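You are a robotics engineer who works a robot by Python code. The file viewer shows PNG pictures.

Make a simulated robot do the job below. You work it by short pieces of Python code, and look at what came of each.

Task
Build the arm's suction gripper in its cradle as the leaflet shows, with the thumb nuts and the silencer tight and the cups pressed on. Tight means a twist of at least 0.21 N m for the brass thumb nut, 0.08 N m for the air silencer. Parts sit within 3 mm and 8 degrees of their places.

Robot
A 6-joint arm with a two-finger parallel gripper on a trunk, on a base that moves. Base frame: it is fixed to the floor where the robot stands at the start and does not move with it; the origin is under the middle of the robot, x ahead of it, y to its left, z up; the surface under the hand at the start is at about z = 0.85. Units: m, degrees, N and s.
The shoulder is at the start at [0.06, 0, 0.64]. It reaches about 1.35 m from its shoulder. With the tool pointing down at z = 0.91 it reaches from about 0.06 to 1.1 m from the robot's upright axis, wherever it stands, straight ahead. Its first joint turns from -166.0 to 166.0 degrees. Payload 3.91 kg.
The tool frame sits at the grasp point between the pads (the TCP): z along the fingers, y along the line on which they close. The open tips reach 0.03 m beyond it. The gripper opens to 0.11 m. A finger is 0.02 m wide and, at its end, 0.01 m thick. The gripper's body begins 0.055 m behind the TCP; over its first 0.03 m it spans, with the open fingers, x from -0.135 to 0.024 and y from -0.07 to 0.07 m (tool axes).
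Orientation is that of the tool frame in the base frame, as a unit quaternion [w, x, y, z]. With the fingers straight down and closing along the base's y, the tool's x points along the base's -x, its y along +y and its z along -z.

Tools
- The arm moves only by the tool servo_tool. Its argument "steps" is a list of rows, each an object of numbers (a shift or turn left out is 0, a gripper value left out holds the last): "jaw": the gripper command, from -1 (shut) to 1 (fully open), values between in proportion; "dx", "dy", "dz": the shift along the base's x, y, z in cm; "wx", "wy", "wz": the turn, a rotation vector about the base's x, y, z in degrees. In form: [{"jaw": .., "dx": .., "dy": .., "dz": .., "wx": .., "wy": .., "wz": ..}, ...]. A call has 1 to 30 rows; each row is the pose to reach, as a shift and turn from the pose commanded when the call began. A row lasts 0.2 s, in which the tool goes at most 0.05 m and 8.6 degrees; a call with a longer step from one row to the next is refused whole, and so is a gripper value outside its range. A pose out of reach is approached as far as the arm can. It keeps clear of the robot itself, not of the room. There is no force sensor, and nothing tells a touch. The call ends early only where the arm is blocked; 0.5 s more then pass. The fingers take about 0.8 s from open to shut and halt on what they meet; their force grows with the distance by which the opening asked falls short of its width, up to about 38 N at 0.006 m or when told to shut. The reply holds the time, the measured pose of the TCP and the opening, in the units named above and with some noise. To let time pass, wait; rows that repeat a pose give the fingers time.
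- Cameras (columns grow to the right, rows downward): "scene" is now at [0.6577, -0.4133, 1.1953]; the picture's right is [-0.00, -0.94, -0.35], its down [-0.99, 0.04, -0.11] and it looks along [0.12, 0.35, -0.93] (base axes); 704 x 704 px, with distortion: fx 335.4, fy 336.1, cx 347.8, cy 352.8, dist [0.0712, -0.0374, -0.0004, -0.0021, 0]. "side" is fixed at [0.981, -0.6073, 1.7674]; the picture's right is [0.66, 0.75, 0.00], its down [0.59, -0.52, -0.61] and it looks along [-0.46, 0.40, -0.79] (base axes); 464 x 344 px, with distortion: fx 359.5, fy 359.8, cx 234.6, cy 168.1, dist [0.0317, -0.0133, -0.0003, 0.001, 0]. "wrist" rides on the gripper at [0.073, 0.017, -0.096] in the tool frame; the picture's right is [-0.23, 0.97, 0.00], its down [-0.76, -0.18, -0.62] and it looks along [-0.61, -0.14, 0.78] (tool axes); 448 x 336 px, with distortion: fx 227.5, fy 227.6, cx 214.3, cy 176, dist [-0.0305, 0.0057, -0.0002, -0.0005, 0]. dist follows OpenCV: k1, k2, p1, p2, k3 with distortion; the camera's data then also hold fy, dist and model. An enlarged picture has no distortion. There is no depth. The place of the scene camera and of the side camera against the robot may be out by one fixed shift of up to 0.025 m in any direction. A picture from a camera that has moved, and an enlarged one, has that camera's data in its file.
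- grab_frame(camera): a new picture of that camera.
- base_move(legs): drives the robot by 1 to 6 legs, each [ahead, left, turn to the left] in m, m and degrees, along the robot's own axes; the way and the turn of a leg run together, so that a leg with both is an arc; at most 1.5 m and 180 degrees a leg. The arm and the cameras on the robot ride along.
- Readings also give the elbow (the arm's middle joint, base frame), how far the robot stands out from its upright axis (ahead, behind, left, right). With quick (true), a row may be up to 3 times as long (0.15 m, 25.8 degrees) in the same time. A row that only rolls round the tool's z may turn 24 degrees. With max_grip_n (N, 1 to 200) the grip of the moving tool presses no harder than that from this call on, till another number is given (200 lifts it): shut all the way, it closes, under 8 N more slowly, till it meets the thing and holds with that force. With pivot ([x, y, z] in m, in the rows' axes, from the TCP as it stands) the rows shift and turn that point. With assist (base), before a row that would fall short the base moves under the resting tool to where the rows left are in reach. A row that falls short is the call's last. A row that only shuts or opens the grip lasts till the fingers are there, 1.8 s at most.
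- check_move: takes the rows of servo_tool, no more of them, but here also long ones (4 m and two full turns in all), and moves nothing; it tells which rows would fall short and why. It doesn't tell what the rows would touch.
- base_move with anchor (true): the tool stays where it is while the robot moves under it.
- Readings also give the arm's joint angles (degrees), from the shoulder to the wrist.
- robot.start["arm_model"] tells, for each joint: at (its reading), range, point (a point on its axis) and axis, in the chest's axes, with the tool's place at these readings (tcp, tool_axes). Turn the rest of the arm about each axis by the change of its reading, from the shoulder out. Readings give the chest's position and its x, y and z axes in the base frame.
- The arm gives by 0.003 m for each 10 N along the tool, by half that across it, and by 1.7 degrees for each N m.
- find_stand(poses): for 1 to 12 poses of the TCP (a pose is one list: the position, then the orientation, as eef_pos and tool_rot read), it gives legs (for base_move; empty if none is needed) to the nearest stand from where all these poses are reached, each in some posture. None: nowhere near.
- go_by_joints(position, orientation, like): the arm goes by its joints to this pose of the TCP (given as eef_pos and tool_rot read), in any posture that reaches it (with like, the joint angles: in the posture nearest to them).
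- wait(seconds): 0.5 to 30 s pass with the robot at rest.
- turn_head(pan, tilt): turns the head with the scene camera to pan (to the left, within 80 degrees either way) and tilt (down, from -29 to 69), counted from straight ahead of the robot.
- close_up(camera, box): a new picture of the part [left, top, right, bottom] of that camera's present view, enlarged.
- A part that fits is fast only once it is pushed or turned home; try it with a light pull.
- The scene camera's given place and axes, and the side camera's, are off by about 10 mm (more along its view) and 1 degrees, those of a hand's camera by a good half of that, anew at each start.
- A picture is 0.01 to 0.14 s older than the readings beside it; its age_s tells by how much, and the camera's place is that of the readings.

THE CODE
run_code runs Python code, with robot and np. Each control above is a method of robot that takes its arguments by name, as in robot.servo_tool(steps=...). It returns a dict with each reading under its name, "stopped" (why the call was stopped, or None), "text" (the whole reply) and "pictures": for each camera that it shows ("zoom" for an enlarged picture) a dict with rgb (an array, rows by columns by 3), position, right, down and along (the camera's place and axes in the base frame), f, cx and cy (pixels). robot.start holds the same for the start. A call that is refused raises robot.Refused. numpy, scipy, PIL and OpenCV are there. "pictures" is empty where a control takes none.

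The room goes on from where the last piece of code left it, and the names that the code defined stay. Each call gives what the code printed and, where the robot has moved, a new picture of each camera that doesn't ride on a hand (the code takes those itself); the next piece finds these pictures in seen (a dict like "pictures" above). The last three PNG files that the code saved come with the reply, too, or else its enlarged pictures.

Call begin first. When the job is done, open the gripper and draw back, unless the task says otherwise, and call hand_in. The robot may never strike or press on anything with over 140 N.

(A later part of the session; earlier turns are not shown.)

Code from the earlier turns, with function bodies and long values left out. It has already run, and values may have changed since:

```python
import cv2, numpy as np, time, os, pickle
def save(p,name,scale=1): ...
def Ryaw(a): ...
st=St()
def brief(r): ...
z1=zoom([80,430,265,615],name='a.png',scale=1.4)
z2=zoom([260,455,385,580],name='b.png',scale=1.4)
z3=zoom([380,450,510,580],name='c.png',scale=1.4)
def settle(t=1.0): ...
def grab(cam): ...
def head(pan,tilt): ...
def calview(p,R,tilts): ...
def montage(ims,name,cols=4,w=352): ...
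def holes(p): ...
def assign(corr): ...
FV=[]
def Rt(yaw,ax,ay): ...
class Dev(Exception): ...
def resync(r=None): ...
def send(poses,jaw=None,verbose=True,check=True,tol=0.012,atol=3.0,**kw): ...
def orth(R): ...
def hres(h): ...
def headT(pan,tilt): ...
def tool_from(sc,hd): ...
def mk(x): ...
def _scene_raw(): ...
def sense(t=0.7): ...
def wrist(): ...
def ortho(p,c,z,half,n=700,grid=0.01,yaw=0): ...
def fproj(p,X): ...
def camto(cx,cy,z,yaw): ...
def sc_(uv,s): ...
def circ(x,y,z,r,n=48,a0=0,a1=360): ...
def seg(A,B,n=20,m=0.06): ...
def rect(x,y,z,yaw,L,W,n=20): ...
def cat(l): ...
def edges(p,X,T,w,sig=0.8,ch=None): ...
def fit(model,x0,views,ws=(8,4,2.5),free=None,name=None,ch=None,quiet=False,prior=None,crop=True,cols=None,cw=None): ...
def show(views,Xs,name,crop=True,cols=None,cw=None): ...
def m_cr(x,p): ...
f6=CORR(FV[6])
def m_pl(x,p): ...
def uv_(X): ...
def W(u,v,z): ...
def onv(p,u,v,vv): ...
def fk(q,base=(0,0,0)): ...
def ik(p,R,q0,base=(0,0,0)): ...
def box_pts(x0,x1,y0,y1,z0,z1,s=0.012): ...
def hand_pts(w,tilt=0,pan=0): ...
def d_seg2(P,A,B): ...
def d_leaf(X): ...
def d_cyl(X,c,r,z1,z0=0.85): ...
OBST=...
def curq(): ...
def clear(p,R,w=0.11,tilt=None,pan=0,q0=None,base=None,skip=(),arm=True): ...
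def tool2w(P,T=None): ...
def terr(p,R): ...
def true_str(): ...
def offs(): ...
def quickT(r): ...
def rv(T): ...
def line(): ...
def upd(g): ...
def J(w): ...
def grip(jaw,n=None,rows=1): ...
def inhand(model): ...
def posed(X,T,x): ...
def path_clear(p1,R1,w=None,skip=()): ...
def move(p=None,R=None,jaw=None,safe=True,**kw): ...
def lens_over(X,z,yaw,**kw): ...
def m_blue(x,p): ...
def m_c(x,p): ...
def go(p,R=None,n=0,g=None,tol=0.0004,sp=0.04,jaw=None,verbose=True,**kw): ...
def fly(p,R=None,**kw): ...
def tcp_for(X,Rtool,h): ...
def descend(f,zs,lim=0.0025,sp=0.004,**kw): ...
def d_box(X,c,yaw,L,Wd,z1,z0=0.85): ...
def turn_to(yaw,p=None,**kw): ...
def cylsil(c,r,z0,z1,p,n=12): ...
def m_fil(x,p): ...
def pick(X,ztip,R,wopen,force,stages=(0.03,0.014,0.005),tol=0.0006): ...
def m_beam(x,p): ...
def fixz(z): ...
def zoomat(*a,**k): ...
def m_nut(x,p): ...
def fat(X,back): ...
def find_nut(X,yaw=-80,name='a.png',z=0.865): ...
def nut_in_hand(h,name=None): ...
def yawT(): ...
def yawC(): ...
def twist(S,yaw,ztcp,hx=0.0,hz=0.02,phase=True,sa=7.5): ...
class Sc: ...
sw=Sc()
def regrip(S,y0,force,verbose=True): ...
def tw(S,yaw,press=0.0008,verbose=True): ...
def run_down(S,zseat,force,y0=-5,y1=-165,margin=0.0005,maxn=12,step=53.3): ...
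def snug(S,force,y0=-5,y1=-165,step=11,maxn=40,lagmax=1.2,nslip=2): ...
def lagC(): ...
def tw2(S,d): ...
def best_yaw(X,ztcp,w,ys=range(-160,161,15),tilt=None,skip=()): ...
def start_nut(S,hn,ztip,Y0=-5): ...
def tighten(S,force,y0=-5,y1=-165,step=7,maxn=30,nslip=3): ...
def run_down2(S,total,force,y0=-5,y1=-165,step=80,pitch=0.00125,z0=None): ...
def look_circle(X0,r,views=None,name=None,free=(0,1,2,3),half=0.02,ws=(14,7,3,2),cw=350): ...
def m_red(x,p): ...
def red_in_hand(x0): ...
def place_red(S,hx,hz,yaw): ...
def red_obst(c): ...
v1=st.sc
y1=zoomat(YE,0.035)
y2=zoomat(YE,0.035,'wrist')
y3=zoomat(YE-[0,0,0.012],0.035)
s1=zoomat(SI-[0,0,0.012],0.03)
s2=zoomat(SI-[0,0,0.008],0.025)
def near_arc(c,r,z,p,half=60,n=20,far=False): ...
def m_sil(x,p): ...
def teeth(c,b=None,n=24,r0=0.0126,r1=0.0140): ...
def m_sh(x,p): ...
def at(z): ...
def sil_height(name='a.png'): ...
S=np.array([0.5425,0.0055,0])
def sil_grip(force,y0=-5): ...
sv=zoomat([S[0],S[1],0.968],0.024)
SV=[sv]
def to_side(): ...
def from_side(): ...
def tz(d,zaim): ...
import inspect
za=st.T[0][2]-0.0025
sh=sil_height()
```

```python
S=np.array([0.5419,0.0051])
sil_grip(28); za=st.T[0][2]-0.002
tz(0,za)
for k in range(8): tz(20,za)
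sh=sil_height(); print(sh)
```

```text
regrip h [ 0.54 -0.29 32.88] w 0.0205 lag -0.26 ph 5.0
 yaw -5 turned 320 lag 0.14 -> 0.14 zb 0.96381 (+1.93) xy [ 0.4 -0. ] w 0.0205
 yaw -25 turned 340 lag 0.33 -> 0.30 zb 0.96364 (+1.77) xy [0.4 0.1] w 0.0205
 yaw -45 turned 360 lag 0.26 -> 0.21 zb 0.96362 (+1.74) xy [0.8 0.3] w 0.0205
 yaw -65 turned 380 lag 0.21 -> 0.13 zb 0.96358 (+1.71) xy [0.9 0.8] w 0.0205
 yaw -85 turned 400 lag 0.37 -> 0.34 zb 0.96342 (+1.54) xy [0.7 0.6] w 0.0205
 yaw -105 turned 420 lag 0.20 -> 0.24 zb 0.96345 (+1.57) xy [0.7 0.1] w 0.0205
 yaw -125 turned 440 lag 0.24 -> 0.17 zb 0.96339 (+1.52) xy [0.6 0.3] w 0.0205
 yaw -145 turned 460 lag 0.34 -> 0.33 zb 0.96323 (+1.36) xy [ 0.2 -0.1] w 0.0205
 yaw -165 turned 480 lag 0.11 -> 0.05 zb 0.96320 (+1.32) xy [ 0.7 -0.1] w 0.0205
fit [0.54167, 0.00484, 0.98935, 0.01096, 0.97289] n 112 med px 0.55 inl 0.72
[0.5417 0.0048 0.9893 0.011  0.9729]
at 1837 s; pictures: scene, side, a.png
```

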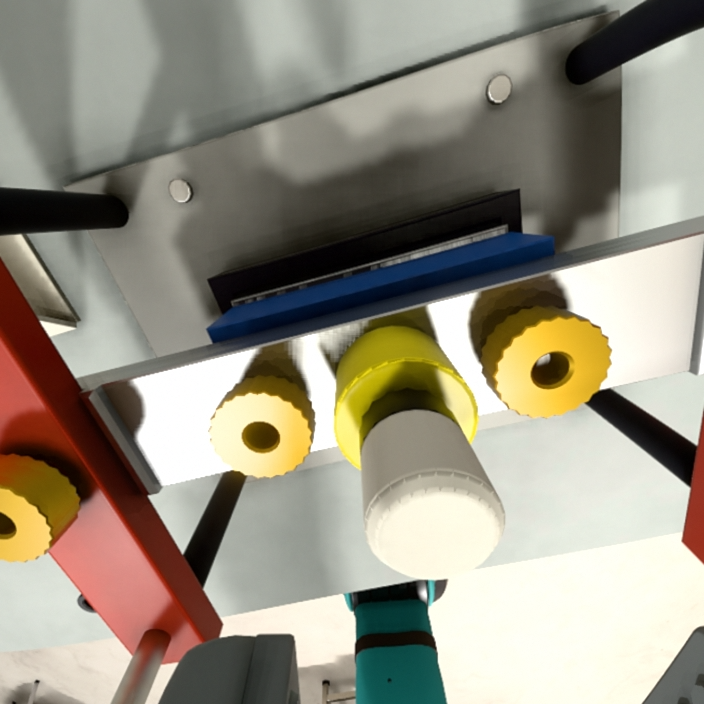

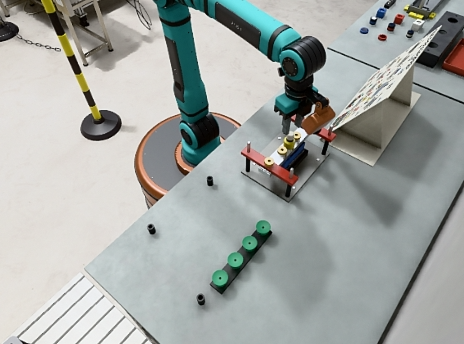

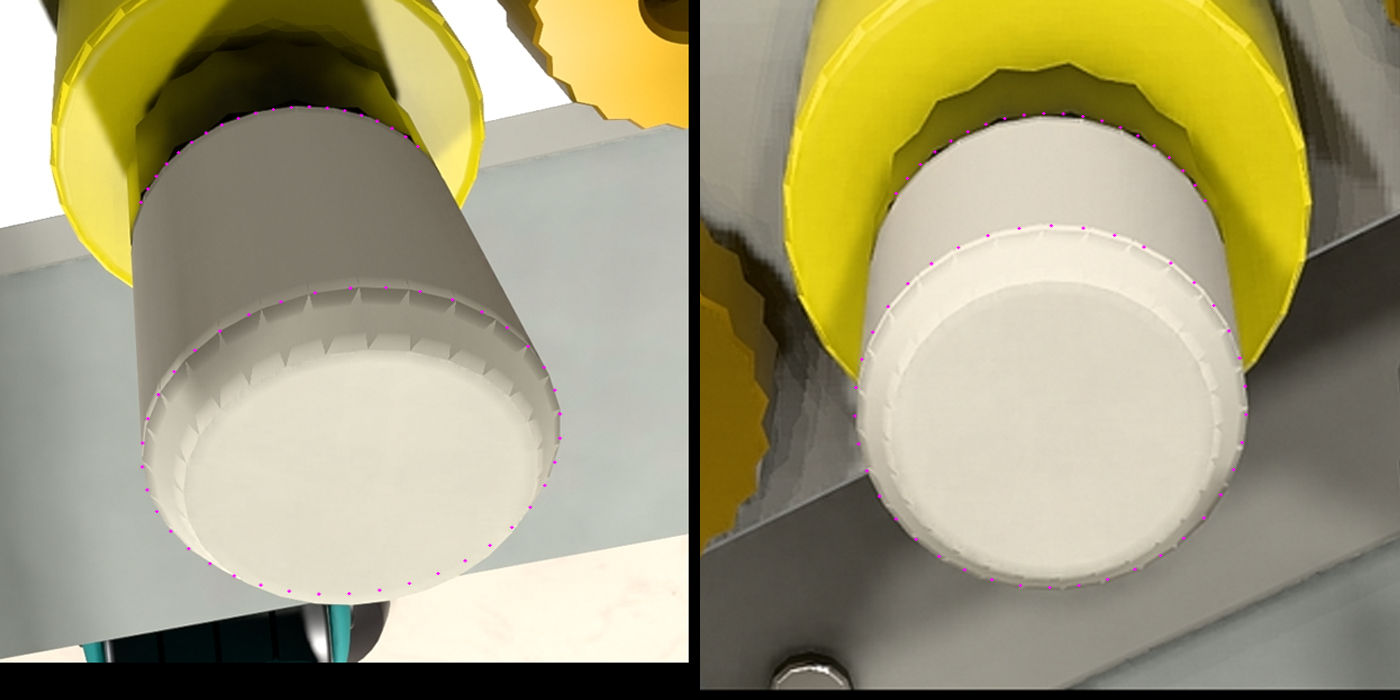

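```python
S=np.array([0.5417,0.0049])
def sil_stroke(force=28,press=0.0012,d=20,n=8,stop=0.55):
    sil_grip(force); za=st.T[0][2]-press
    tz(0,za)
    for k in range(n):
        tz(d,za)
        if lagC()>stop: print('wind-up'); return za,True
    return za,False
za,w=sil_stroke()
if not w: sh=sil_height(); print(sh)
```

```text
regrip h [-0.16  0.06 33.16] w 0.0212 lag -0.02 ph 2.4
 yaw -5 turned 480 lag 0.19 -> 0.19 zb 0.96331 (+1.16) xy [ 0.  -0.1] w 0.0212
 yaw -25 turned 500 lag 0.33 -> 0.36 zb 0.96334 (+1.20) xy [ 0.2 -0.6] w 0.0212
 yaw -45 turned 520 lag 0.17 -> 0.06 zb 0.96321 (+1.06) xy [ 0.  -0.4] w 0.0212
 yaw -65 turned 540 lag 0.33 -> 0.34 zb 0.96325 (+1.10) xy [0.2 0.3] w 0.0212
 yaw -85 turned 560 lag 0.18 -> 0.11 zb 0.96305 (+0.90) xy [ 0.1 -0. ] w 0.0212
 yaw -105 turned 580 lag 0.07 -> 0.09 zb 0.96312 (+0.97) xy [ 0.6 -0.1] w 0.0212
 yaw -125 turned 600 lag 0.21 -> 0.14 zb 0.96314 (+0.99) xy [0.6 0.9] w 0.0212
 yaw -145 turned 620 lag 0.04 -> -0.02 zb 0.96307 (+0.92) xy [0.6 0.5] w 0.0212
 yaw -165 turned 640 lag 0.04 -> 0.15 zb 0.96307 (+0.92) xy [ 1. -0.] w 0.0212
fit [0.54166, 0.00491, 0.9889, 0.01096, 0.97243] n 115 med px 0.60 inl 0.71
[0.5417 0.0049 0.9889 0.011  0.9724]
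at 1866 s; pictures: scene, side, a.png
```

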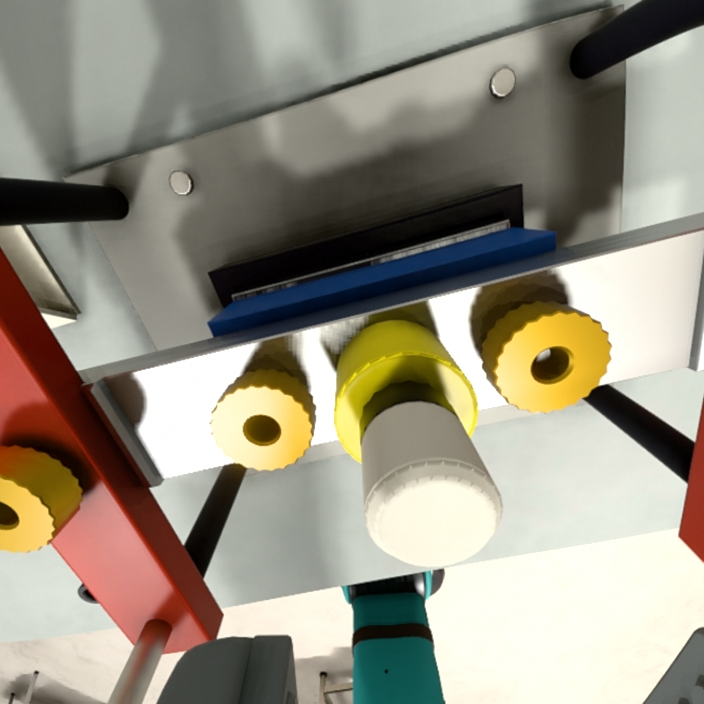

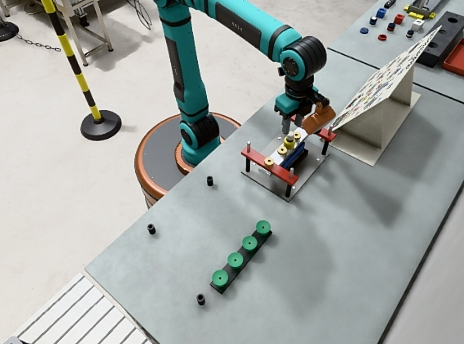

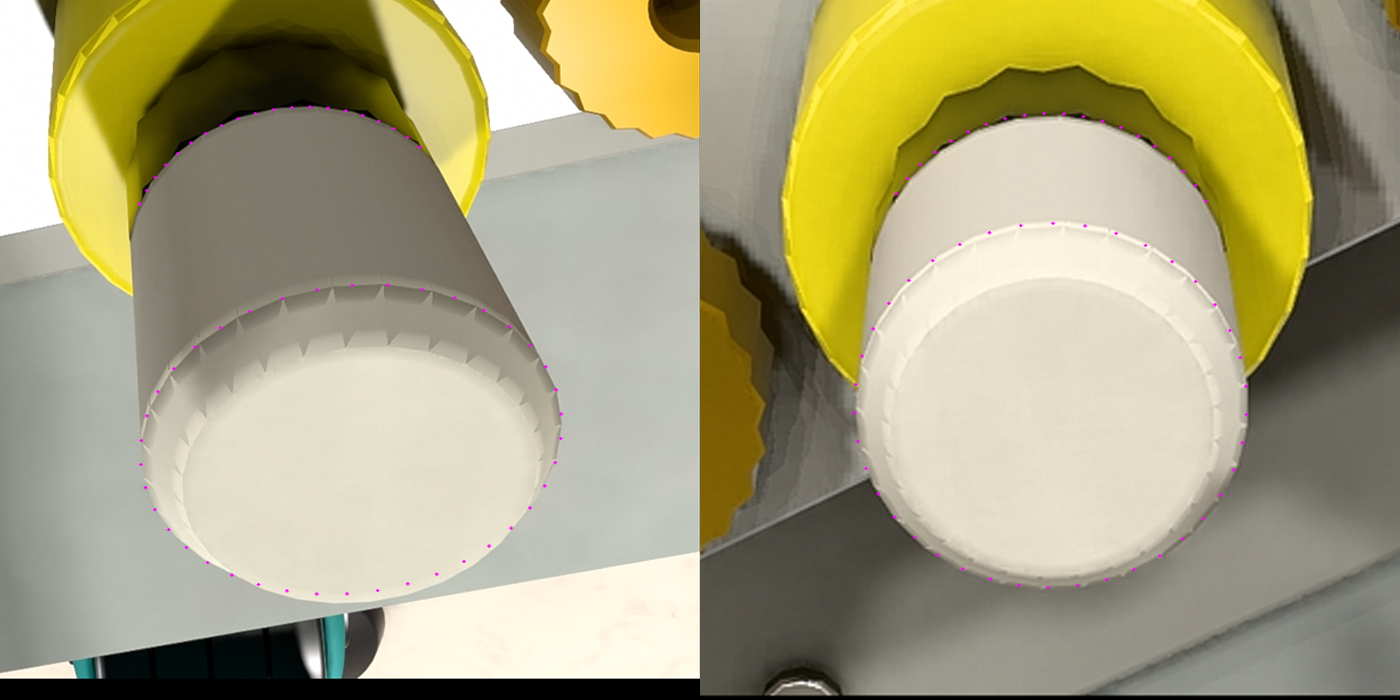

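```python
za,w=sil_stroke(28,0.001,10,16,0.55)
if not w: sh=sil_height(); print(sh)
```

```text
regrip h [ 0.35 -0.48 34.  ] w 0.0207 lag 0.00 ph 22.2
 yaw -5 turned 640 lag 0.24 -> 0.24 zb 0.96284 (+0.95) xy [ 0.  -0.1] w 0.0207
 yaw -15 turned 650 lag 0.21 -> 0.18 zb 0.96278 (+0.89) xy [-0.3 -0.4] w 0.0207
 yaw -25 turned 660 lag 0.08 -> 0.01 zb 0.96282 (+0.93) xy [-0.  -0.7] w 0.0207
 yaw -35 turned 670 lag 0.26 -> 0.21 zb 0.96274 (+0.85) xy [-0.  -0.4] w 0.0207
 yaw -45 turned 680 lag 0.11 -> 0.08 zb 0.96263 (+0.74) xy [-0.  -0.4] w 0.0207
 yaw -55 turned 690 lag 0.12 -> 0.05 zb 0.96270 (+0.81) xy [-0.  -0.1] w 0.0207
 yaw -65 turned 700 lag 0.08 -> 0.08 zb 0.96267 (+0.78) xy [0.  0.3] w 0.0207
 yaw -75 turned 710 lag 0.10 -> 0.17 zb 0.96270 (+0.80) xy [0.4 0.3] w 0.0207
 yaw -85 turned 720 lag 0.10 -> 0.06 zb 0.96259 (+0.70) xy [0.3 0.4] w 0.0207
 yaw -95 turned 730 lag 0.04 -> -0.02 zb 0.96254 (+0.64) xy [0.1 0.4] w 0.0207
 yaw -105 turned 740 lag 0.32 -> 0.27 zb 0.96260 (+0.70) xy [0.1 0.5] w 0.0207
 yaw -115 turned 750 lag 0.08 -> 0.06 zb 0.96251 (+0.61) xy [0.3 0.3] w 0.0207
 yaw -125 turned 760 lag 0.15 -> 0.23 zb 0.96254 (+0.65) xy [0.5 0.3] w 0.0207
 yaw -135 turned 770 lag 0.07 -> 0.03 zb 0.96244 (+0.55) xy [ 0.3 -0.3] w 0.0207
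 yaw -145 turned 780 lag 0.35 -> 0.30 zb 0.96242 (+0.52) xy [ 0.6 -0. ] w 0.0207
 yaw -155 turned 790 lag 0.15 -> 0.11 zb 0.96236 (+0.47) xy [ 0.3 -0.2] w 0.0207
 yaw -165 turned 800 lag 0.22 -> 0.07 zb 0.96229 (+0.40) xy [ 0.3 -0.5] w 0.0207
fit [0.54164, 0.00459, 0.98838, 0.01096, 0.97193] n 114 med px 0.56 inl 0.73
[0.5416 0.0046 0.9884 0.011  0.9719]
at 1906 s; pictures: scene, side, a.png
```

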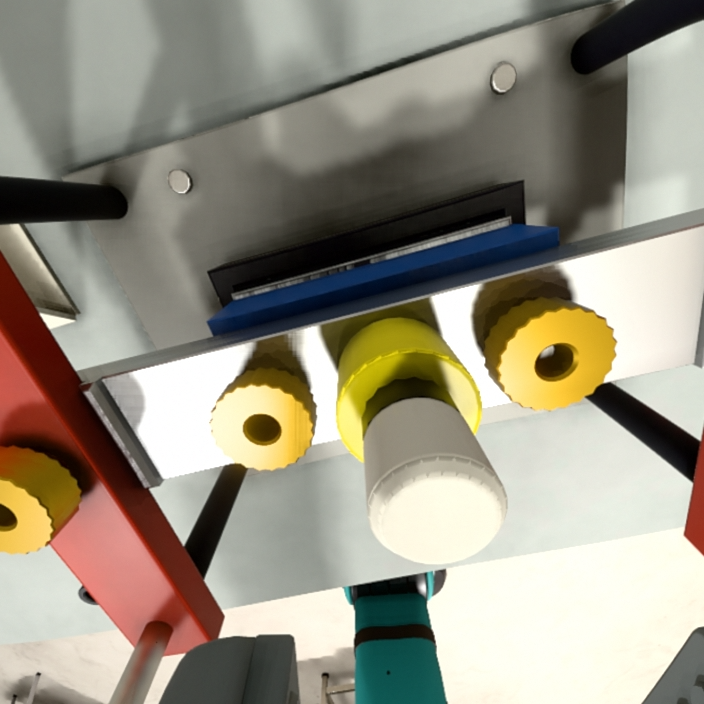

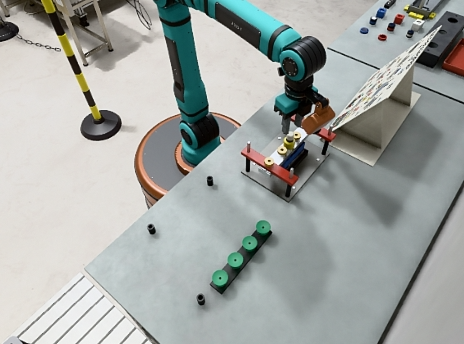

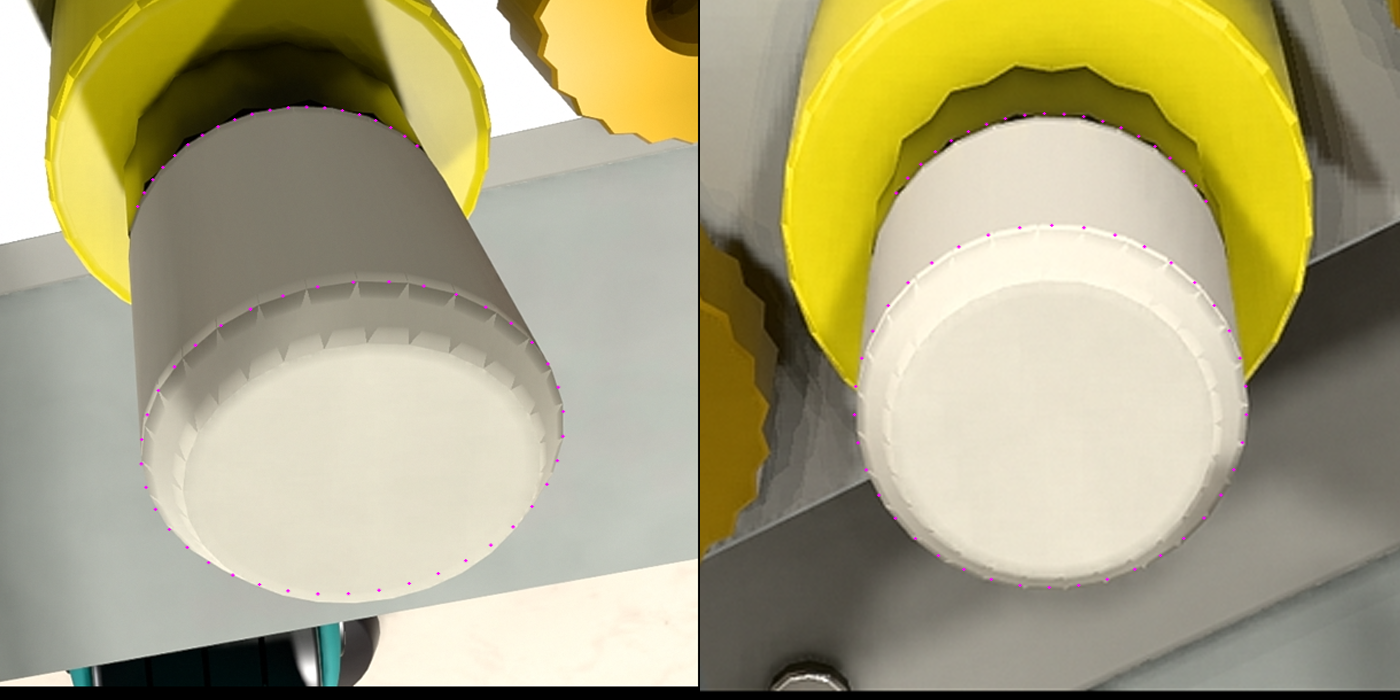

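```python
za,w=sil_stroke(28,0.0008,6,22,0.52)
zz=zoomat([S[0],S[1],0.968],0.024)
if not w: sh=sil_height(); print(sh)
```

```text
regrip h [ 0.13 -0.31 33.03] w 0.0212 lag 0.25 ph 19.6
 yaw -5 turned 800 lag 0.47 -> 0.46 zb 0.96167 (+0.09) xy [ 0.  -0.4] w 0.0212
 yaw -11 turned 806 lag 0.21 -> 0.23 zb 0.96158 (+0.00) xy [ 0.1 -0.3] w 0.0212
 yaw -17 turned 812 lag 0.06 -> 0.07 zb 0.96161 (+0.03) xy [-0.1 -0.5] w 0.0212
 yaw -23 turned 818 lag 0.28 -> 0.26 zb 0.96156 (+-0.02) xy [ 0.  -0.1] w 0.0212
 yaw -29 turned 824 lag 0.02 -> -0.02 zb 0.96165 (+0.06) xy [0.9 0. ] w 0.0212
 yaw -35 turned 830 lag 0.26 -> 0.28 zb 0.96164 (+0.06) xy [ 0.2 -0.2] w 0.0212
 yaw -41 turned 836 lag 0.03 -> 0.06 zb 0.96161 (+0.02) xy [-0.1 -0.3] w 0.0212
 yaw -47 turned 842 lag 0.34 -> 0.38 zb 0.96159 (+0.01) xy [ 0.2 -0.1] w 0.0212
 yaw -53 turned 848 lag 0.24 -> 0.23 zb 0.96163 (+0.04) xy [ 0.4 -0.6] w 0.0212
 yaw -59 turned 854 lag -0.04 -> -0.02 zb 0.96173 (+0.15) xy [ 0.4 -0.1] w 0.0212
 yaw -65 turned 860 lag 0.26 -> 0.22 zb 0.96167 (+0.09) xy [-0.   0.4] w 0.0212
 yaw -71 turned 866 lag 0.05 -> 0.07 zb 0.96164 (+0.06) xy [-0.1  0.6] w 0.0212
 yaw -77 turned 872 lag 0.36 -> 0.36 zb 0.96166 (+0.07) xy [-0.   0.3] w 0.0212
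 yaw -83 turned 878 lag 0.18 -> 0.17 zb 0.96169 (+0.10) xy [0.1 0.2] w 0.0212
 yaw -89 turned 884 lag -0.03 -> -0.02 zb 0.96171 (+0.13) xy [0.2 0.1] w 0.0212
 yaw -95 turned 890 lag 0.24 -> 0.26 zb 0.96173 (+0.15) xy [0.2 0.2] w 0.0212
 yaw -101 turned 896 lag 0.09 -> 0.08 zb 0.96173 (+0.15) xy [0.3 0.3] w 0.0212
 yaw -107 turned 902 lag 0.41 -> 0.38 zb 0.96167 (+0.09) xy [ 0.4 -0.4] w 0.0212
 yaw -113 turned 908 lag 0.13 -> 0.16 zb 0.96187 (+0.29) xy [1.7 0.2] w 0.0212
 yaw -119 turned 914 lag 0.00 -> -0.01 zb 0.96175 (+0.17) xy [0.7 1. ] w 0.0212
 yaw -125 turned 920 lag 0.27 -> 0.26 zb 0.96175 (+0.17) xy [0.4 0.6] w 0.0212
 yaw -131 turned 926 lag 0.04 -> 0.09 zb 0.96180 (+0.22) xy [ 0.7 -0.1] w 0.0212
 yaw -137 turned 932 lag 0.43 -> 0.41 zb 0.96170 (+0.12) xy [ 0.5 -0.1] w 0.0212
fit [0.54163, 0.00454, 0.98833, 0.01096, 0.97193] n 116 med px 0.64 inl 0.75
[0.5416 0.0045 0.9883 0.011  0.9719]
at 1949 s; pictures: scene, side, a.png
```

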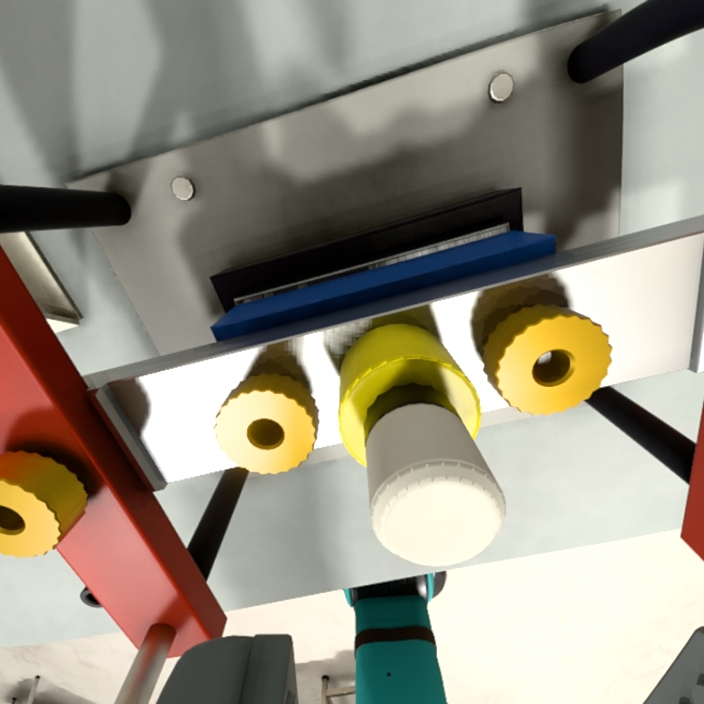

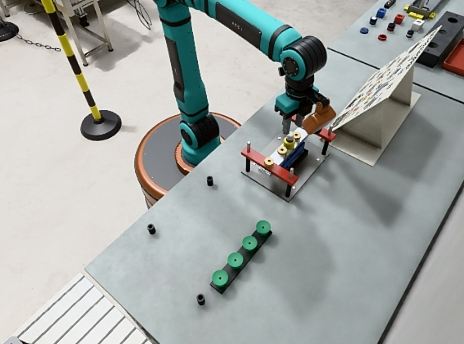

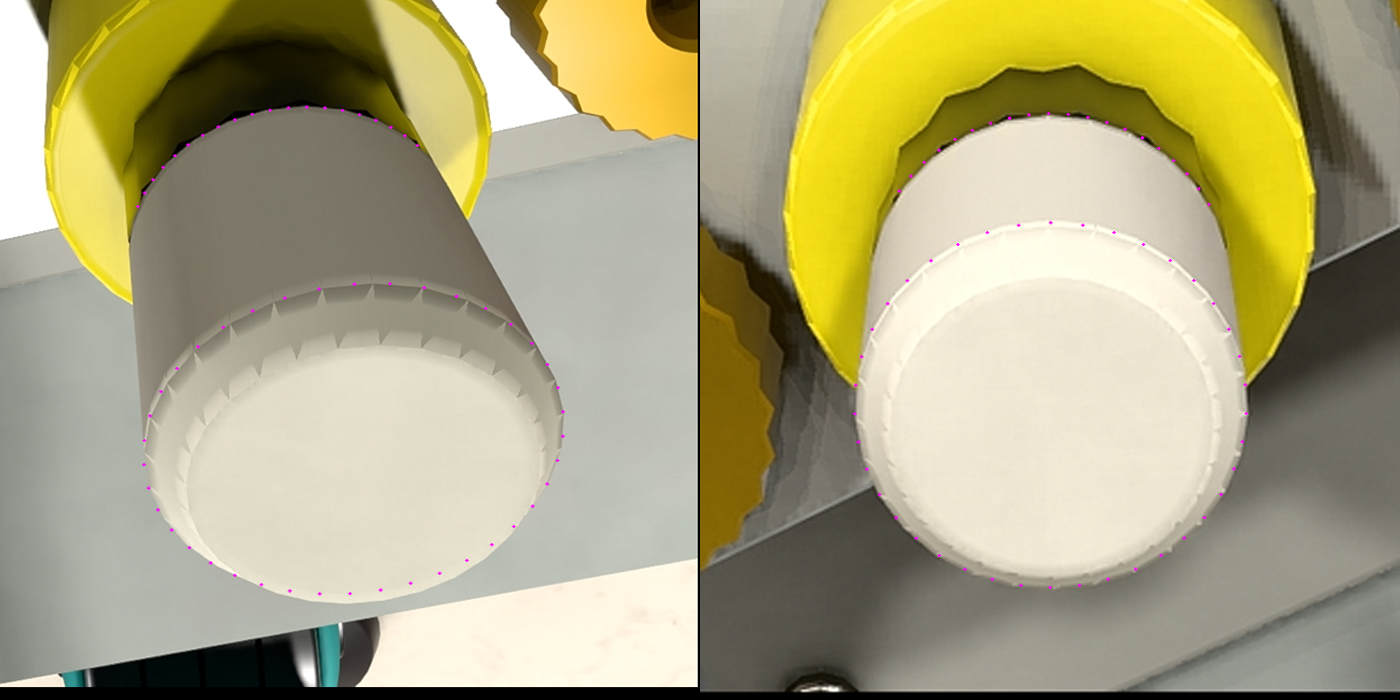

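```python
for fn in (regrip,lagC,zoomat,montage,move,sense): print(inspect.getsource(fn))
sil_grip(28); za=st.T[0][2]-0.0005
tz(0,za)
seq=[]
for k in range(6):
    if k: tz(3,za)
    a=zoomat([S[0],S[1],0.965],0.022); b=zoomat([S[0],S[1],0.967],0.026,'wrist')
    seq.append((st.yaw,a,b))
from PIL import Image
def im(v,s=460): return np.array(Image.fromarray(v['rgb']).resize((s,s)))
Image.fromarray(np.vstack([np.hstack([im(seq[i][1]) for i in (0,2,4)]),np.hstack([im(seq[i][2]) for i in (0,2,4)])])).save('b.png')
```

```text
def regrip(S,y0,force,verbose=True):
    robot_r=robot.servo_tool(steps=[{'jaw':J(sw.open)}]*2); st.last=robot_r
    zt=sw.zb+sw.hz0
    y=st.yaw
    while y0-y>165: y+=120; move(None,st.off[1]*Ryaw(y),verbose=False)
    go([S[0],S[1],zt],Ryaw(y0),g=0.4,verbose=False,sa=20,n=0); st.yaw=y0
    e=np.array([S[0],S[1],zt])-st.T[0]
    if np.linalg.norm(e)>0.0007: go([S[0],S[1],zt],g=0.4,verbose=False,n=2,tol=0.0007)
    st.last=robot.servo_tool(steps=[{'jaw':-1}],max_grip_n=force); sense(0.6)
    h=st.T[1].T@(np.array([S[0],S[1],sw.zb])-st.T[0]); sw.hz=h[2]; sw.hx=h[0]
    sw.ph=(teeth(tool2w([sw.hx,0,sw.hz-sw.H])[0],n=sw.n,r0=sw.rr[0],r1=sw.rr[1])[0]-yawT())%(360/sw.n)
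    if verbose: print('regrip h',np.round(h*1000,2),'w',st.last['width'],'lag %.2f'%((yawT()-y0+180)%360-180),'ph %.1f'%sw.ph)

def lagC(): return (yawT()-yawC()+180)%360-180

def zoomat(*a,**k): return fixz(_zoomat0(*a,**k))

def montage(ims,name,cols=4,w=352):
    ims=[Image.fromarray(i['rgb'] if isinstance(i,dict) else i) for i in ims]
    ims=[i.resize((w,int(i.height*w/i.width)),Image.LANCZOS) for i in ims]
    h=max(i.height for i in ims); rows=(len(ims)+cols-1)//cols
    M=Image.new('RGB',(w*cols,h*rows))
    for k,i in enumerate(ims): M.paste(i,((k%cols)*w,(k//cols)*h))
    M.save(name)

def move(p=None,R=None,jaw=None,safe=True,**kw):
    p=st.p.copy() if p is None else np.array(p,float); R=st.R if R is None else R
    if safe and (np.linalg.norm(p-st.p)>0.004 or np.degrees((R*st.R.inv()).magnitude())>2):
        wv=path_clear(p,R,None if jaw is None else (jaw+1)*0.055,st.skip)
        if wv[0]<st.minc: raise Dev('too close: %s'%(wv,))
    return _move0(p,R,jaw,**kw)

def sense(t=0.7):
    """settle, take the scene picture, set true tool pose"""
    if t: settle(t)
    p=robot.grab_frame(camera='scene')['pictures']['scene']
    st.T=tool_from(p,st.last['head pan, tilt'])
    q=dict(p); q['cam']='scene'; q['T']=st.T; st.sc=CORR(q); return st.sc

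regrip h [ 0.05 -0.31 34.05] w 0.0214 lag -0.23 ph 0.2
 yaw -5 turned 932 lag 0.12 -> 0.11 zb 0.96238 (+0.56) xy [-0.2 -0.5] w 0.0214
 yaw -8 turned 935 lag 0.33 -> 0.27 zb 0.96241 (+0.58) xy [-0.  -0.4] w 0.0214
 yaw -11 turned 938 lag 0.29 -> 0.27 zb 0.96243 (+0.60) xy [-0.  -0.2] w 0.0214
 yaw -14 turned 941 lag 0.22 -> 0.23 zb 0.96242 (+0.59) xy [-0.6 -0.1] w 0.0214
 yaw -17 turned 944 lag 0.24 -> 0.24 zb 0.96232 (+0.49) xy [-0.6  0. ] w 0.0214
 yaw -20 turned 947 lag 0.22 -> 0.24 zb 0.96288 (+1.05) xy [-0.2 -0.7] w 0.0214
at 1963 s; pictures: scene, side, b.png
```

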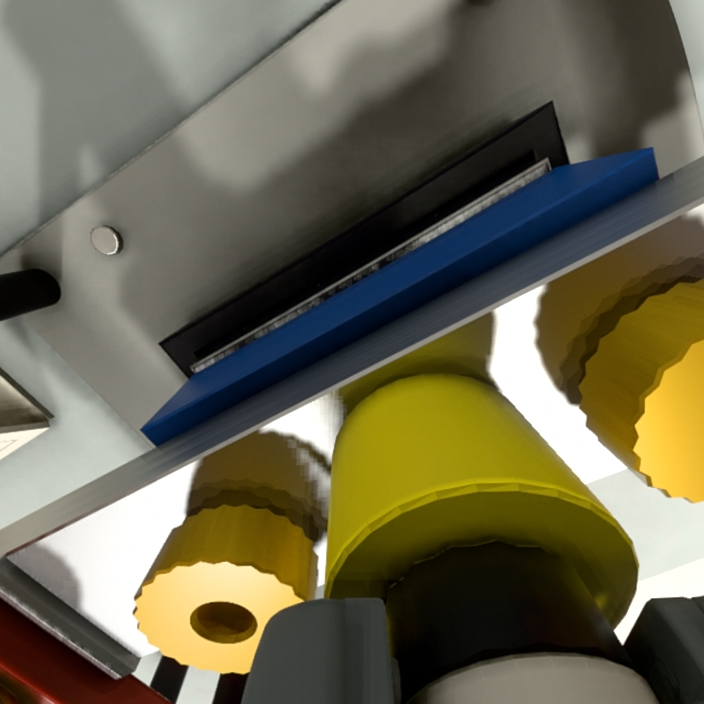

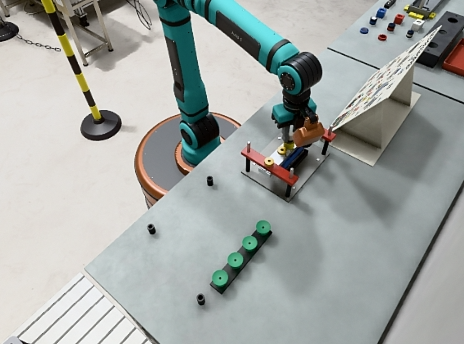

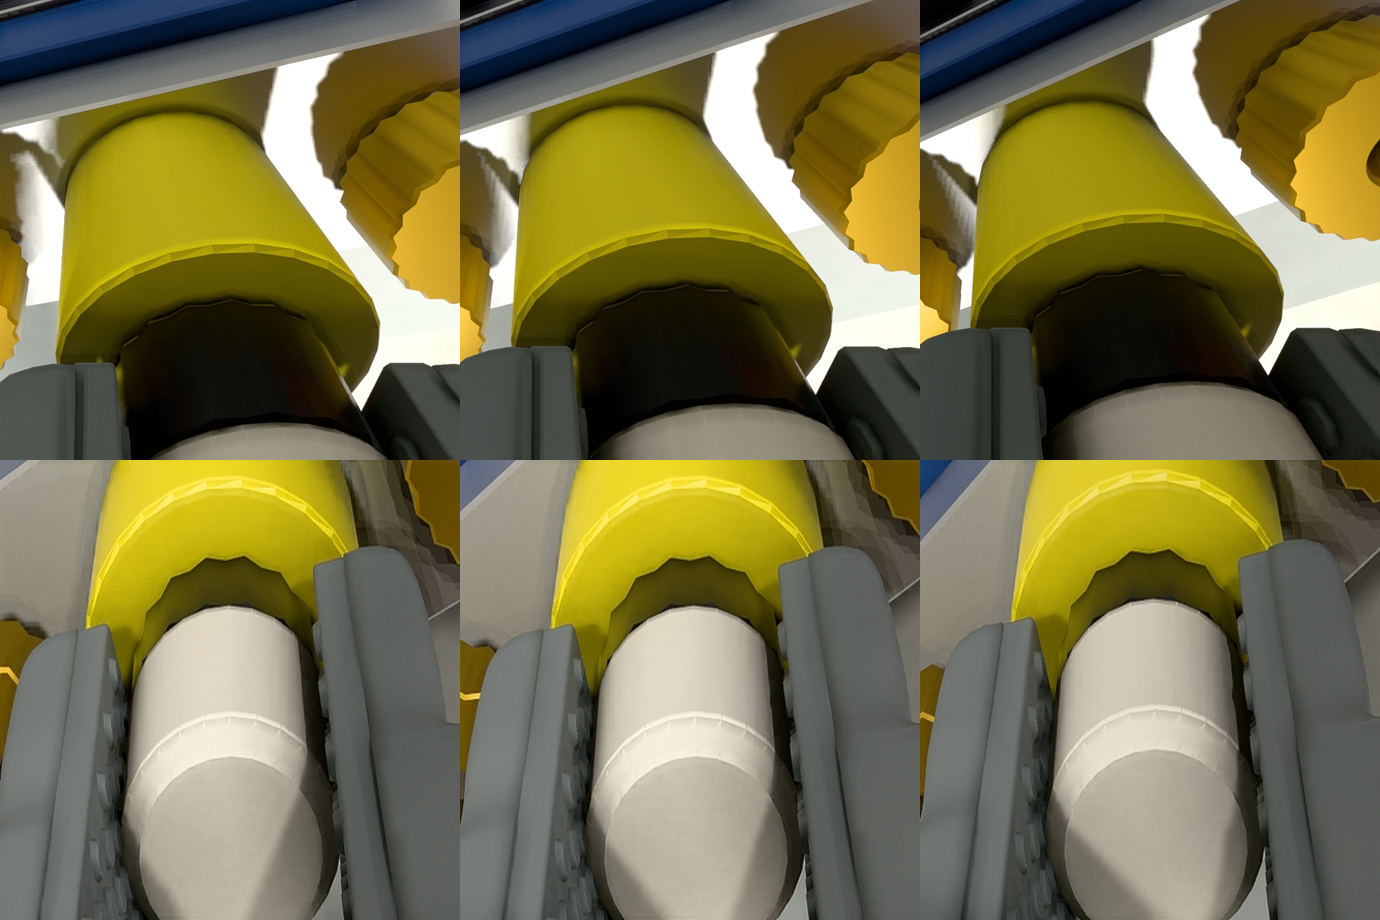

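```python
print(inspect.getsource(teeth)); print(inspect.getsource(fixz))
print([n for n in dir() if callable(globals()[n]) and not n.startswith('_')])
montage([seq[i][2]['rgb'][:int(seq[i][2]['rgb'].shape[0]*0.45)] for i in range(6)],'b.png',cols=2,w=700)
```

```text
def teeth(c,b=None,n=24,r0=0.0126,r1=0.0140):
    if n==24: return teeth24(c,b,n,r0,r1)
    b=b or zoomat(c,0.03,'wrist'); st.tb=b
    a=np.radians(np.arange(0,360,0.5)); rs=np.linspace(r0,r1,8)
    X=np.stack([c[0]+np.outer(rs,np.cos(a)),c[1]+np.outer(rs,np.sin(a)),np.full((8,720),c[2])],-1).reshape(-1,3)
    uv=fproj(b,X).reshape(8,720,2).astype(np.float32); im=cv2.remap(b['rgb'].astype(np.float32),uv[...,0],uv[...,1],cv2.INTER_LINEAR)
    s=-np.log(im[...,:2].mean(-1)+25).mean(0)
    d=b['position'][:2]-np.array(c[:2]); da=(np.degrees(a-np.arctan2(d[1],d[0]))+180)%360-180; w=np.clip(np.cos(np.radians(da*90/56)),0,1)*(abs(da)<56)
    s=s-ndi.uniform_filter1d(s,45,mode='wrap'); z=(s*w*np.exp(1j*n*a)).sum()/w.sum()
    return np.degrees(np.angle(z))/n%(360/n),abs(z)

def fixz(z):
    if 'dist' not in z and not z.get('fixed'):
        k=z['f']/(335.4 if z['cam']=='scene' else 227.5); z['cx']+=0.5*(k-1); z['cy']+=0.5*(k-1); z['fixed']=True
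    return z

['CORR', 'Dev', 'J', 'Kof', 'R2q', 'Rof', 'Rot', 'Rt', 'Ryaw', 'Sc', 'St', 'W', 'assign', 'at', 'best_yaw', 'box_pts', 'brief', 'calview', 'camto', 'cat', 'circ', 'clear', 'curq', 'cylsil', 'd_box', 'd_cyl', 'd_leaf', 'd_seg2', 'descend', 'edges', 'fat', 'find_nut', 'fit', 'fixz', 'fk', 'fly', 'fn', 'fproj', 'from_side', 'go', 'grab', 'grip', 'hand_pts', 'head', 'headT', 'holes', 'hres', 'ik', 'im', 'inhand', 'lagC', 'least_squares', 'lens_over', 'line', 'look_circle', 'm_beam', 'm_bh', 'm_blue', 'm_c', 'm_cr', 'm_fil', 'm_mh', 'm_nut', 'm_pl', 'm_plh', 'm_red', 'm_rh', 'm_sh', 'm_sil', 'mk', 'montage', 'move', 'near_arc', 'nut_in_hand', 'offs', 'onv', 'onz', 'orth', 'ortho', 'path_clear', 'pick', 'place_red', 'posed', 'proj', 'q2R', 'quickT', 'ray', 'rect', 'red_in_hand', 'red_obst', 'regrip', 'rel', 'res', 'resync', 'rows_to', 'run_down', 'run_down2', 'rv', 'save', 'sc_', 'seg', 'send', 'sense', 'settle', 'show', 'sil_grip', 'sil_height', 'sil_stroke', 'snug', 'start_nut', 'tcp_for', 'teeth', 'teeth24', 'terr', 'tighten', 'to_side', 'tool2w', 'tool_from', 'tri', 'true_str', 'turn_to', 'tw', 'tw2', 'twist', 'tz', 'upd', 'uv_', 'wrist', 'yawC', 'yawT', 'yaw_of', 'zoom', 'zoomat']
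at 1963 s; pictures: b.png
```

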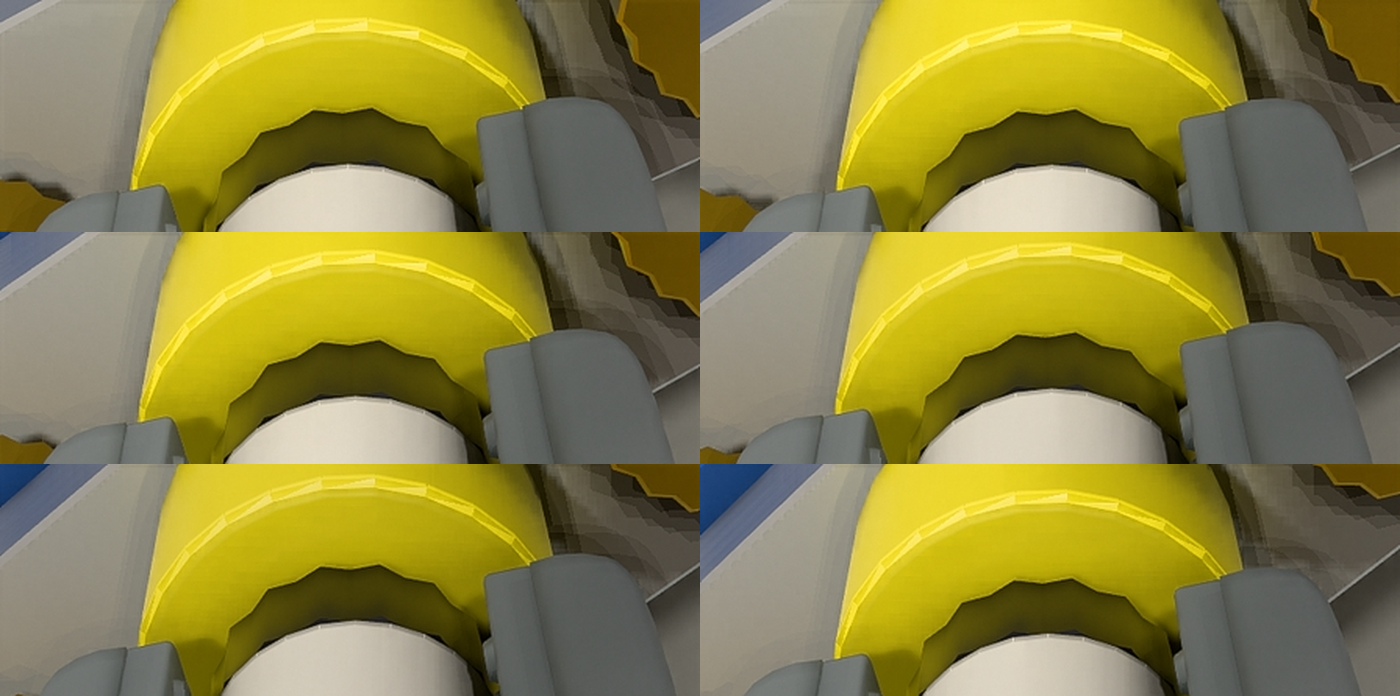

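```python
import os,glob
print(os.getcwd()); print([(f,os.path.getsize(f)) for f in sorted(glob.glob('*'),key=os.path.getmtime)])
def haspic(v,d=0):
    if isinstance(v,dict) and 'rgb' in v: return 1
    if d<2 and isinstance(v,(list,tuple)): return sum(haspic(x,d+1) for x in v[:60])
    if d<2 and isinstance(v,dict): return sum(haspic(x,d+1) for x in list(v.values())[:60])
    return 0
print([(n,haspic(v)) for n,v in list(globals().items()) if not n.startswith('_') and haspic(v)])
```

```text
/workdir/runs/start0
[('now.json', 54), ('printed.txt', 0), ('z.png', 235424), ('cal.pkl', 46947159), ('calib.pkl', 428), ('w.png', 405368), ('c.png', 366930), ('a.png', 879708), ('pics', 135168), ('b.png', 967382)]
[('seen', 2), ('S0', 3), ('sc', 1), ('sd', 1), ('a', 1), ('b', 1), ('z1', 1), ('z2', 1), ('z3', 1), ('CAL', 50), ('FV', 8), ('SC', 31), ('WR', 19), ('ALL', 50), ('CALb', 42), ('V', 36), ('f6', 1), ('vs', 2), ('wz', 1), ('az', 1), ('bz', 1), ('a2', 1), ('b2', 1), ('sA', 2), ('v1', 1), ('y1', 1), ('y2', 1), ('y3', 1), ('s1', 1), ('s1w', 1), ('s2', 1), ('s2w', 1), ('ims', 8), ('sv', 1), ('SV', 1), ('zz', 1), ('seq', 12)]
at 1963 s; pictures: none, as the robot has not moved
```

```python
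montage([z1,z2,z3,y1,y2,y3,s1,s2,sv,SV,v1,f6],'b.png',cols=4,w=350)
montage([v for v in FV],'c.png',cols=4,w=350)
```

```text
Traceback (most recent call last):
  File "code100", line 1, in <module>
    montage([z1,z2,z3,y1,y2,y3,s1,s2,sv,SV,v1,f6],'b.png',cols=4,w=350)
    ~~~~~~~^^^^^^^^^^^^^^^^^^^^^^^^^^^^^^^^^^^^^^^^^^^^^^^^^^^^^^^^^^^^
  File "code10", line 27, in montage
    ims=[Image.fromarray(i['rgb'] if isinstance(i,dict) else i) for i in ims]
         ~~~~~~~~~~~~~~~^^^^^^^^^^^^^^^^^^^^^^^^^^^^^^^^^^^^^^^
AttributeError: 'list' object has no attribute '__array_interface__'
at 1963 s; pictures: none, as the robot has not moved
```

```python
L=[v if isinstance(v,dict) else v[0] for v in [z1,z2,z3,y1,y2,y3,s1,s2,sv,SV,v1,f6]]
montage(L,'b.png',cols=4,w=350)
montage([v for v in FV],'c.png',cols=4,w=350)
```

```text
at 1963 s; pictures: b.png, c.png
```

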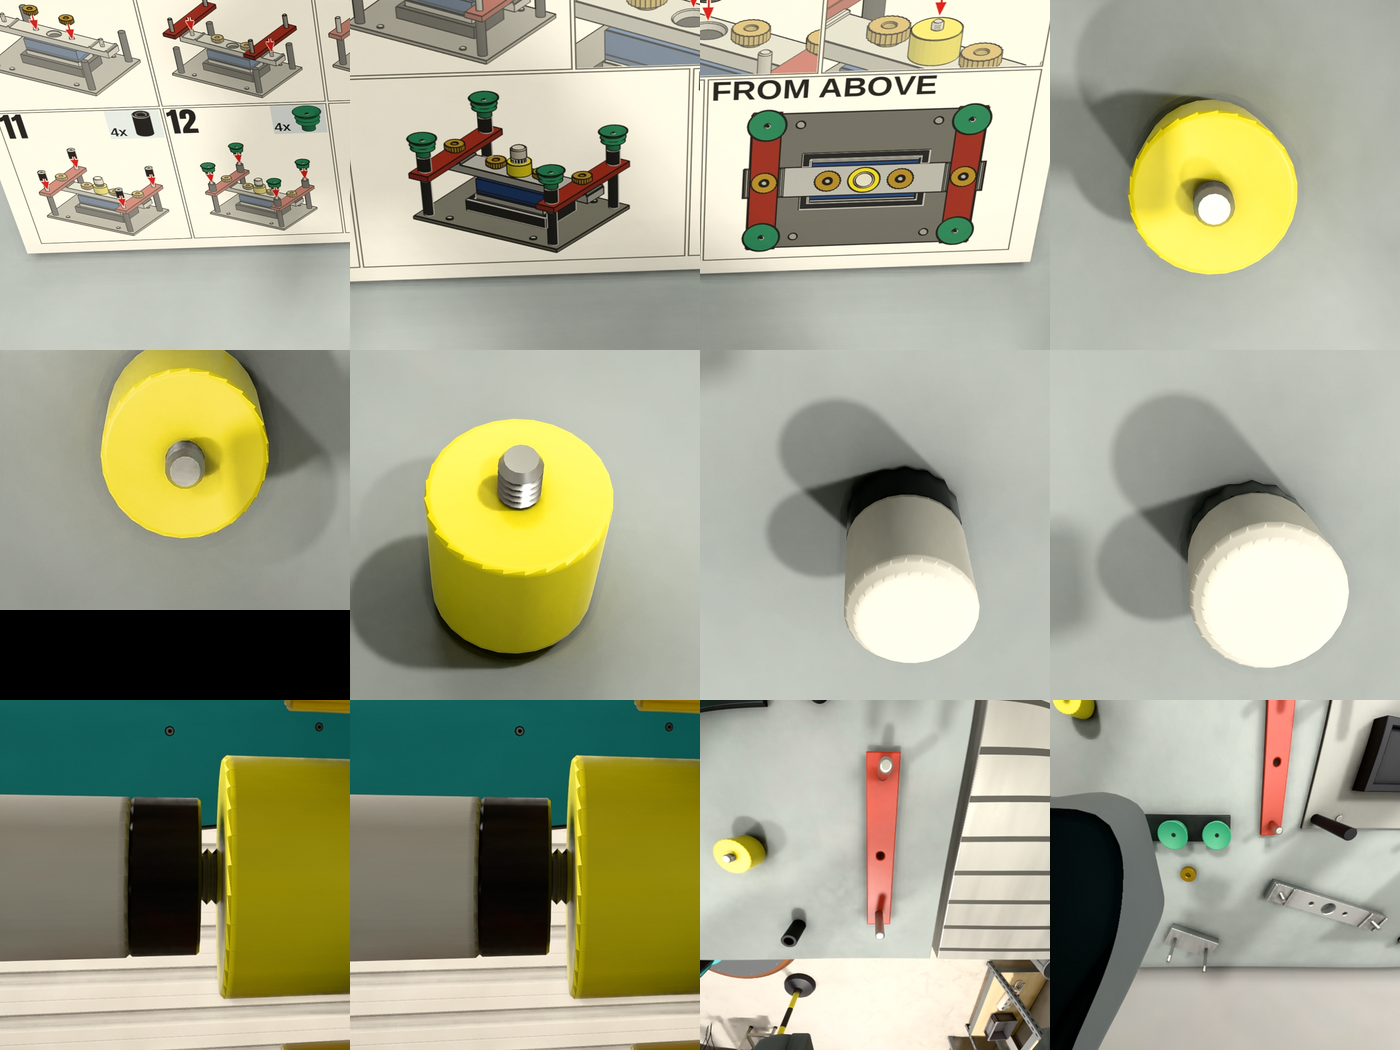

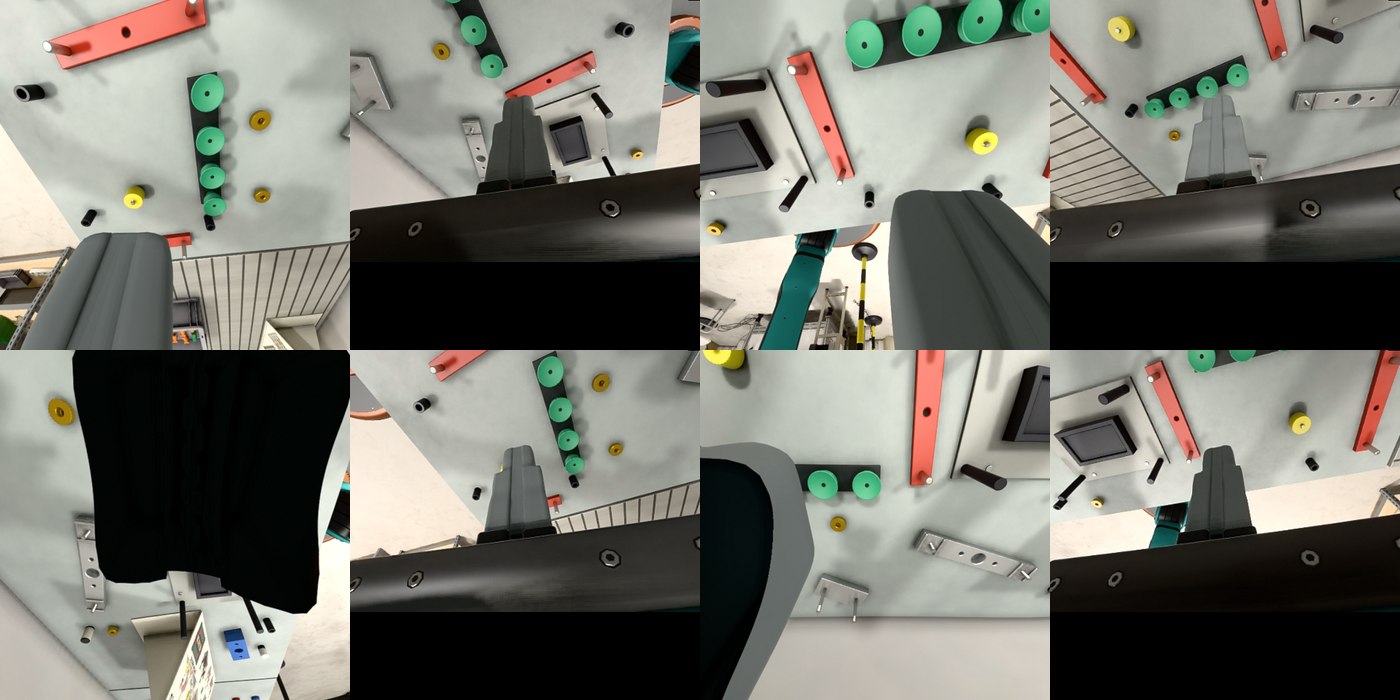

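```python
sh=sil_height(); print(sh)
for z in (z1,z2,z3): print(np.round(z['position'],3),np.round(z['along'],2),z['f'], z.get('T'))
```

```text
fit [0.54182, 0.00441, 0.98835, 0.01096, 0.97193] n 113 med px 0.59 inl 0.67
[0.5418 0.0044 0.9883 0.011  0.9719]
[0.445 0.298 1.288] [ 0.63  0.11 -0.77] 1316.6 None
[0.445 0.298 1.288] [ 0.63  0.11 -0.77] 1909.0 None
[0.445 0.298 1.288] [ 0.63  0.11 -0.77] 1843.4 None
at 1967 s; pictures: scene, side, a.png
```

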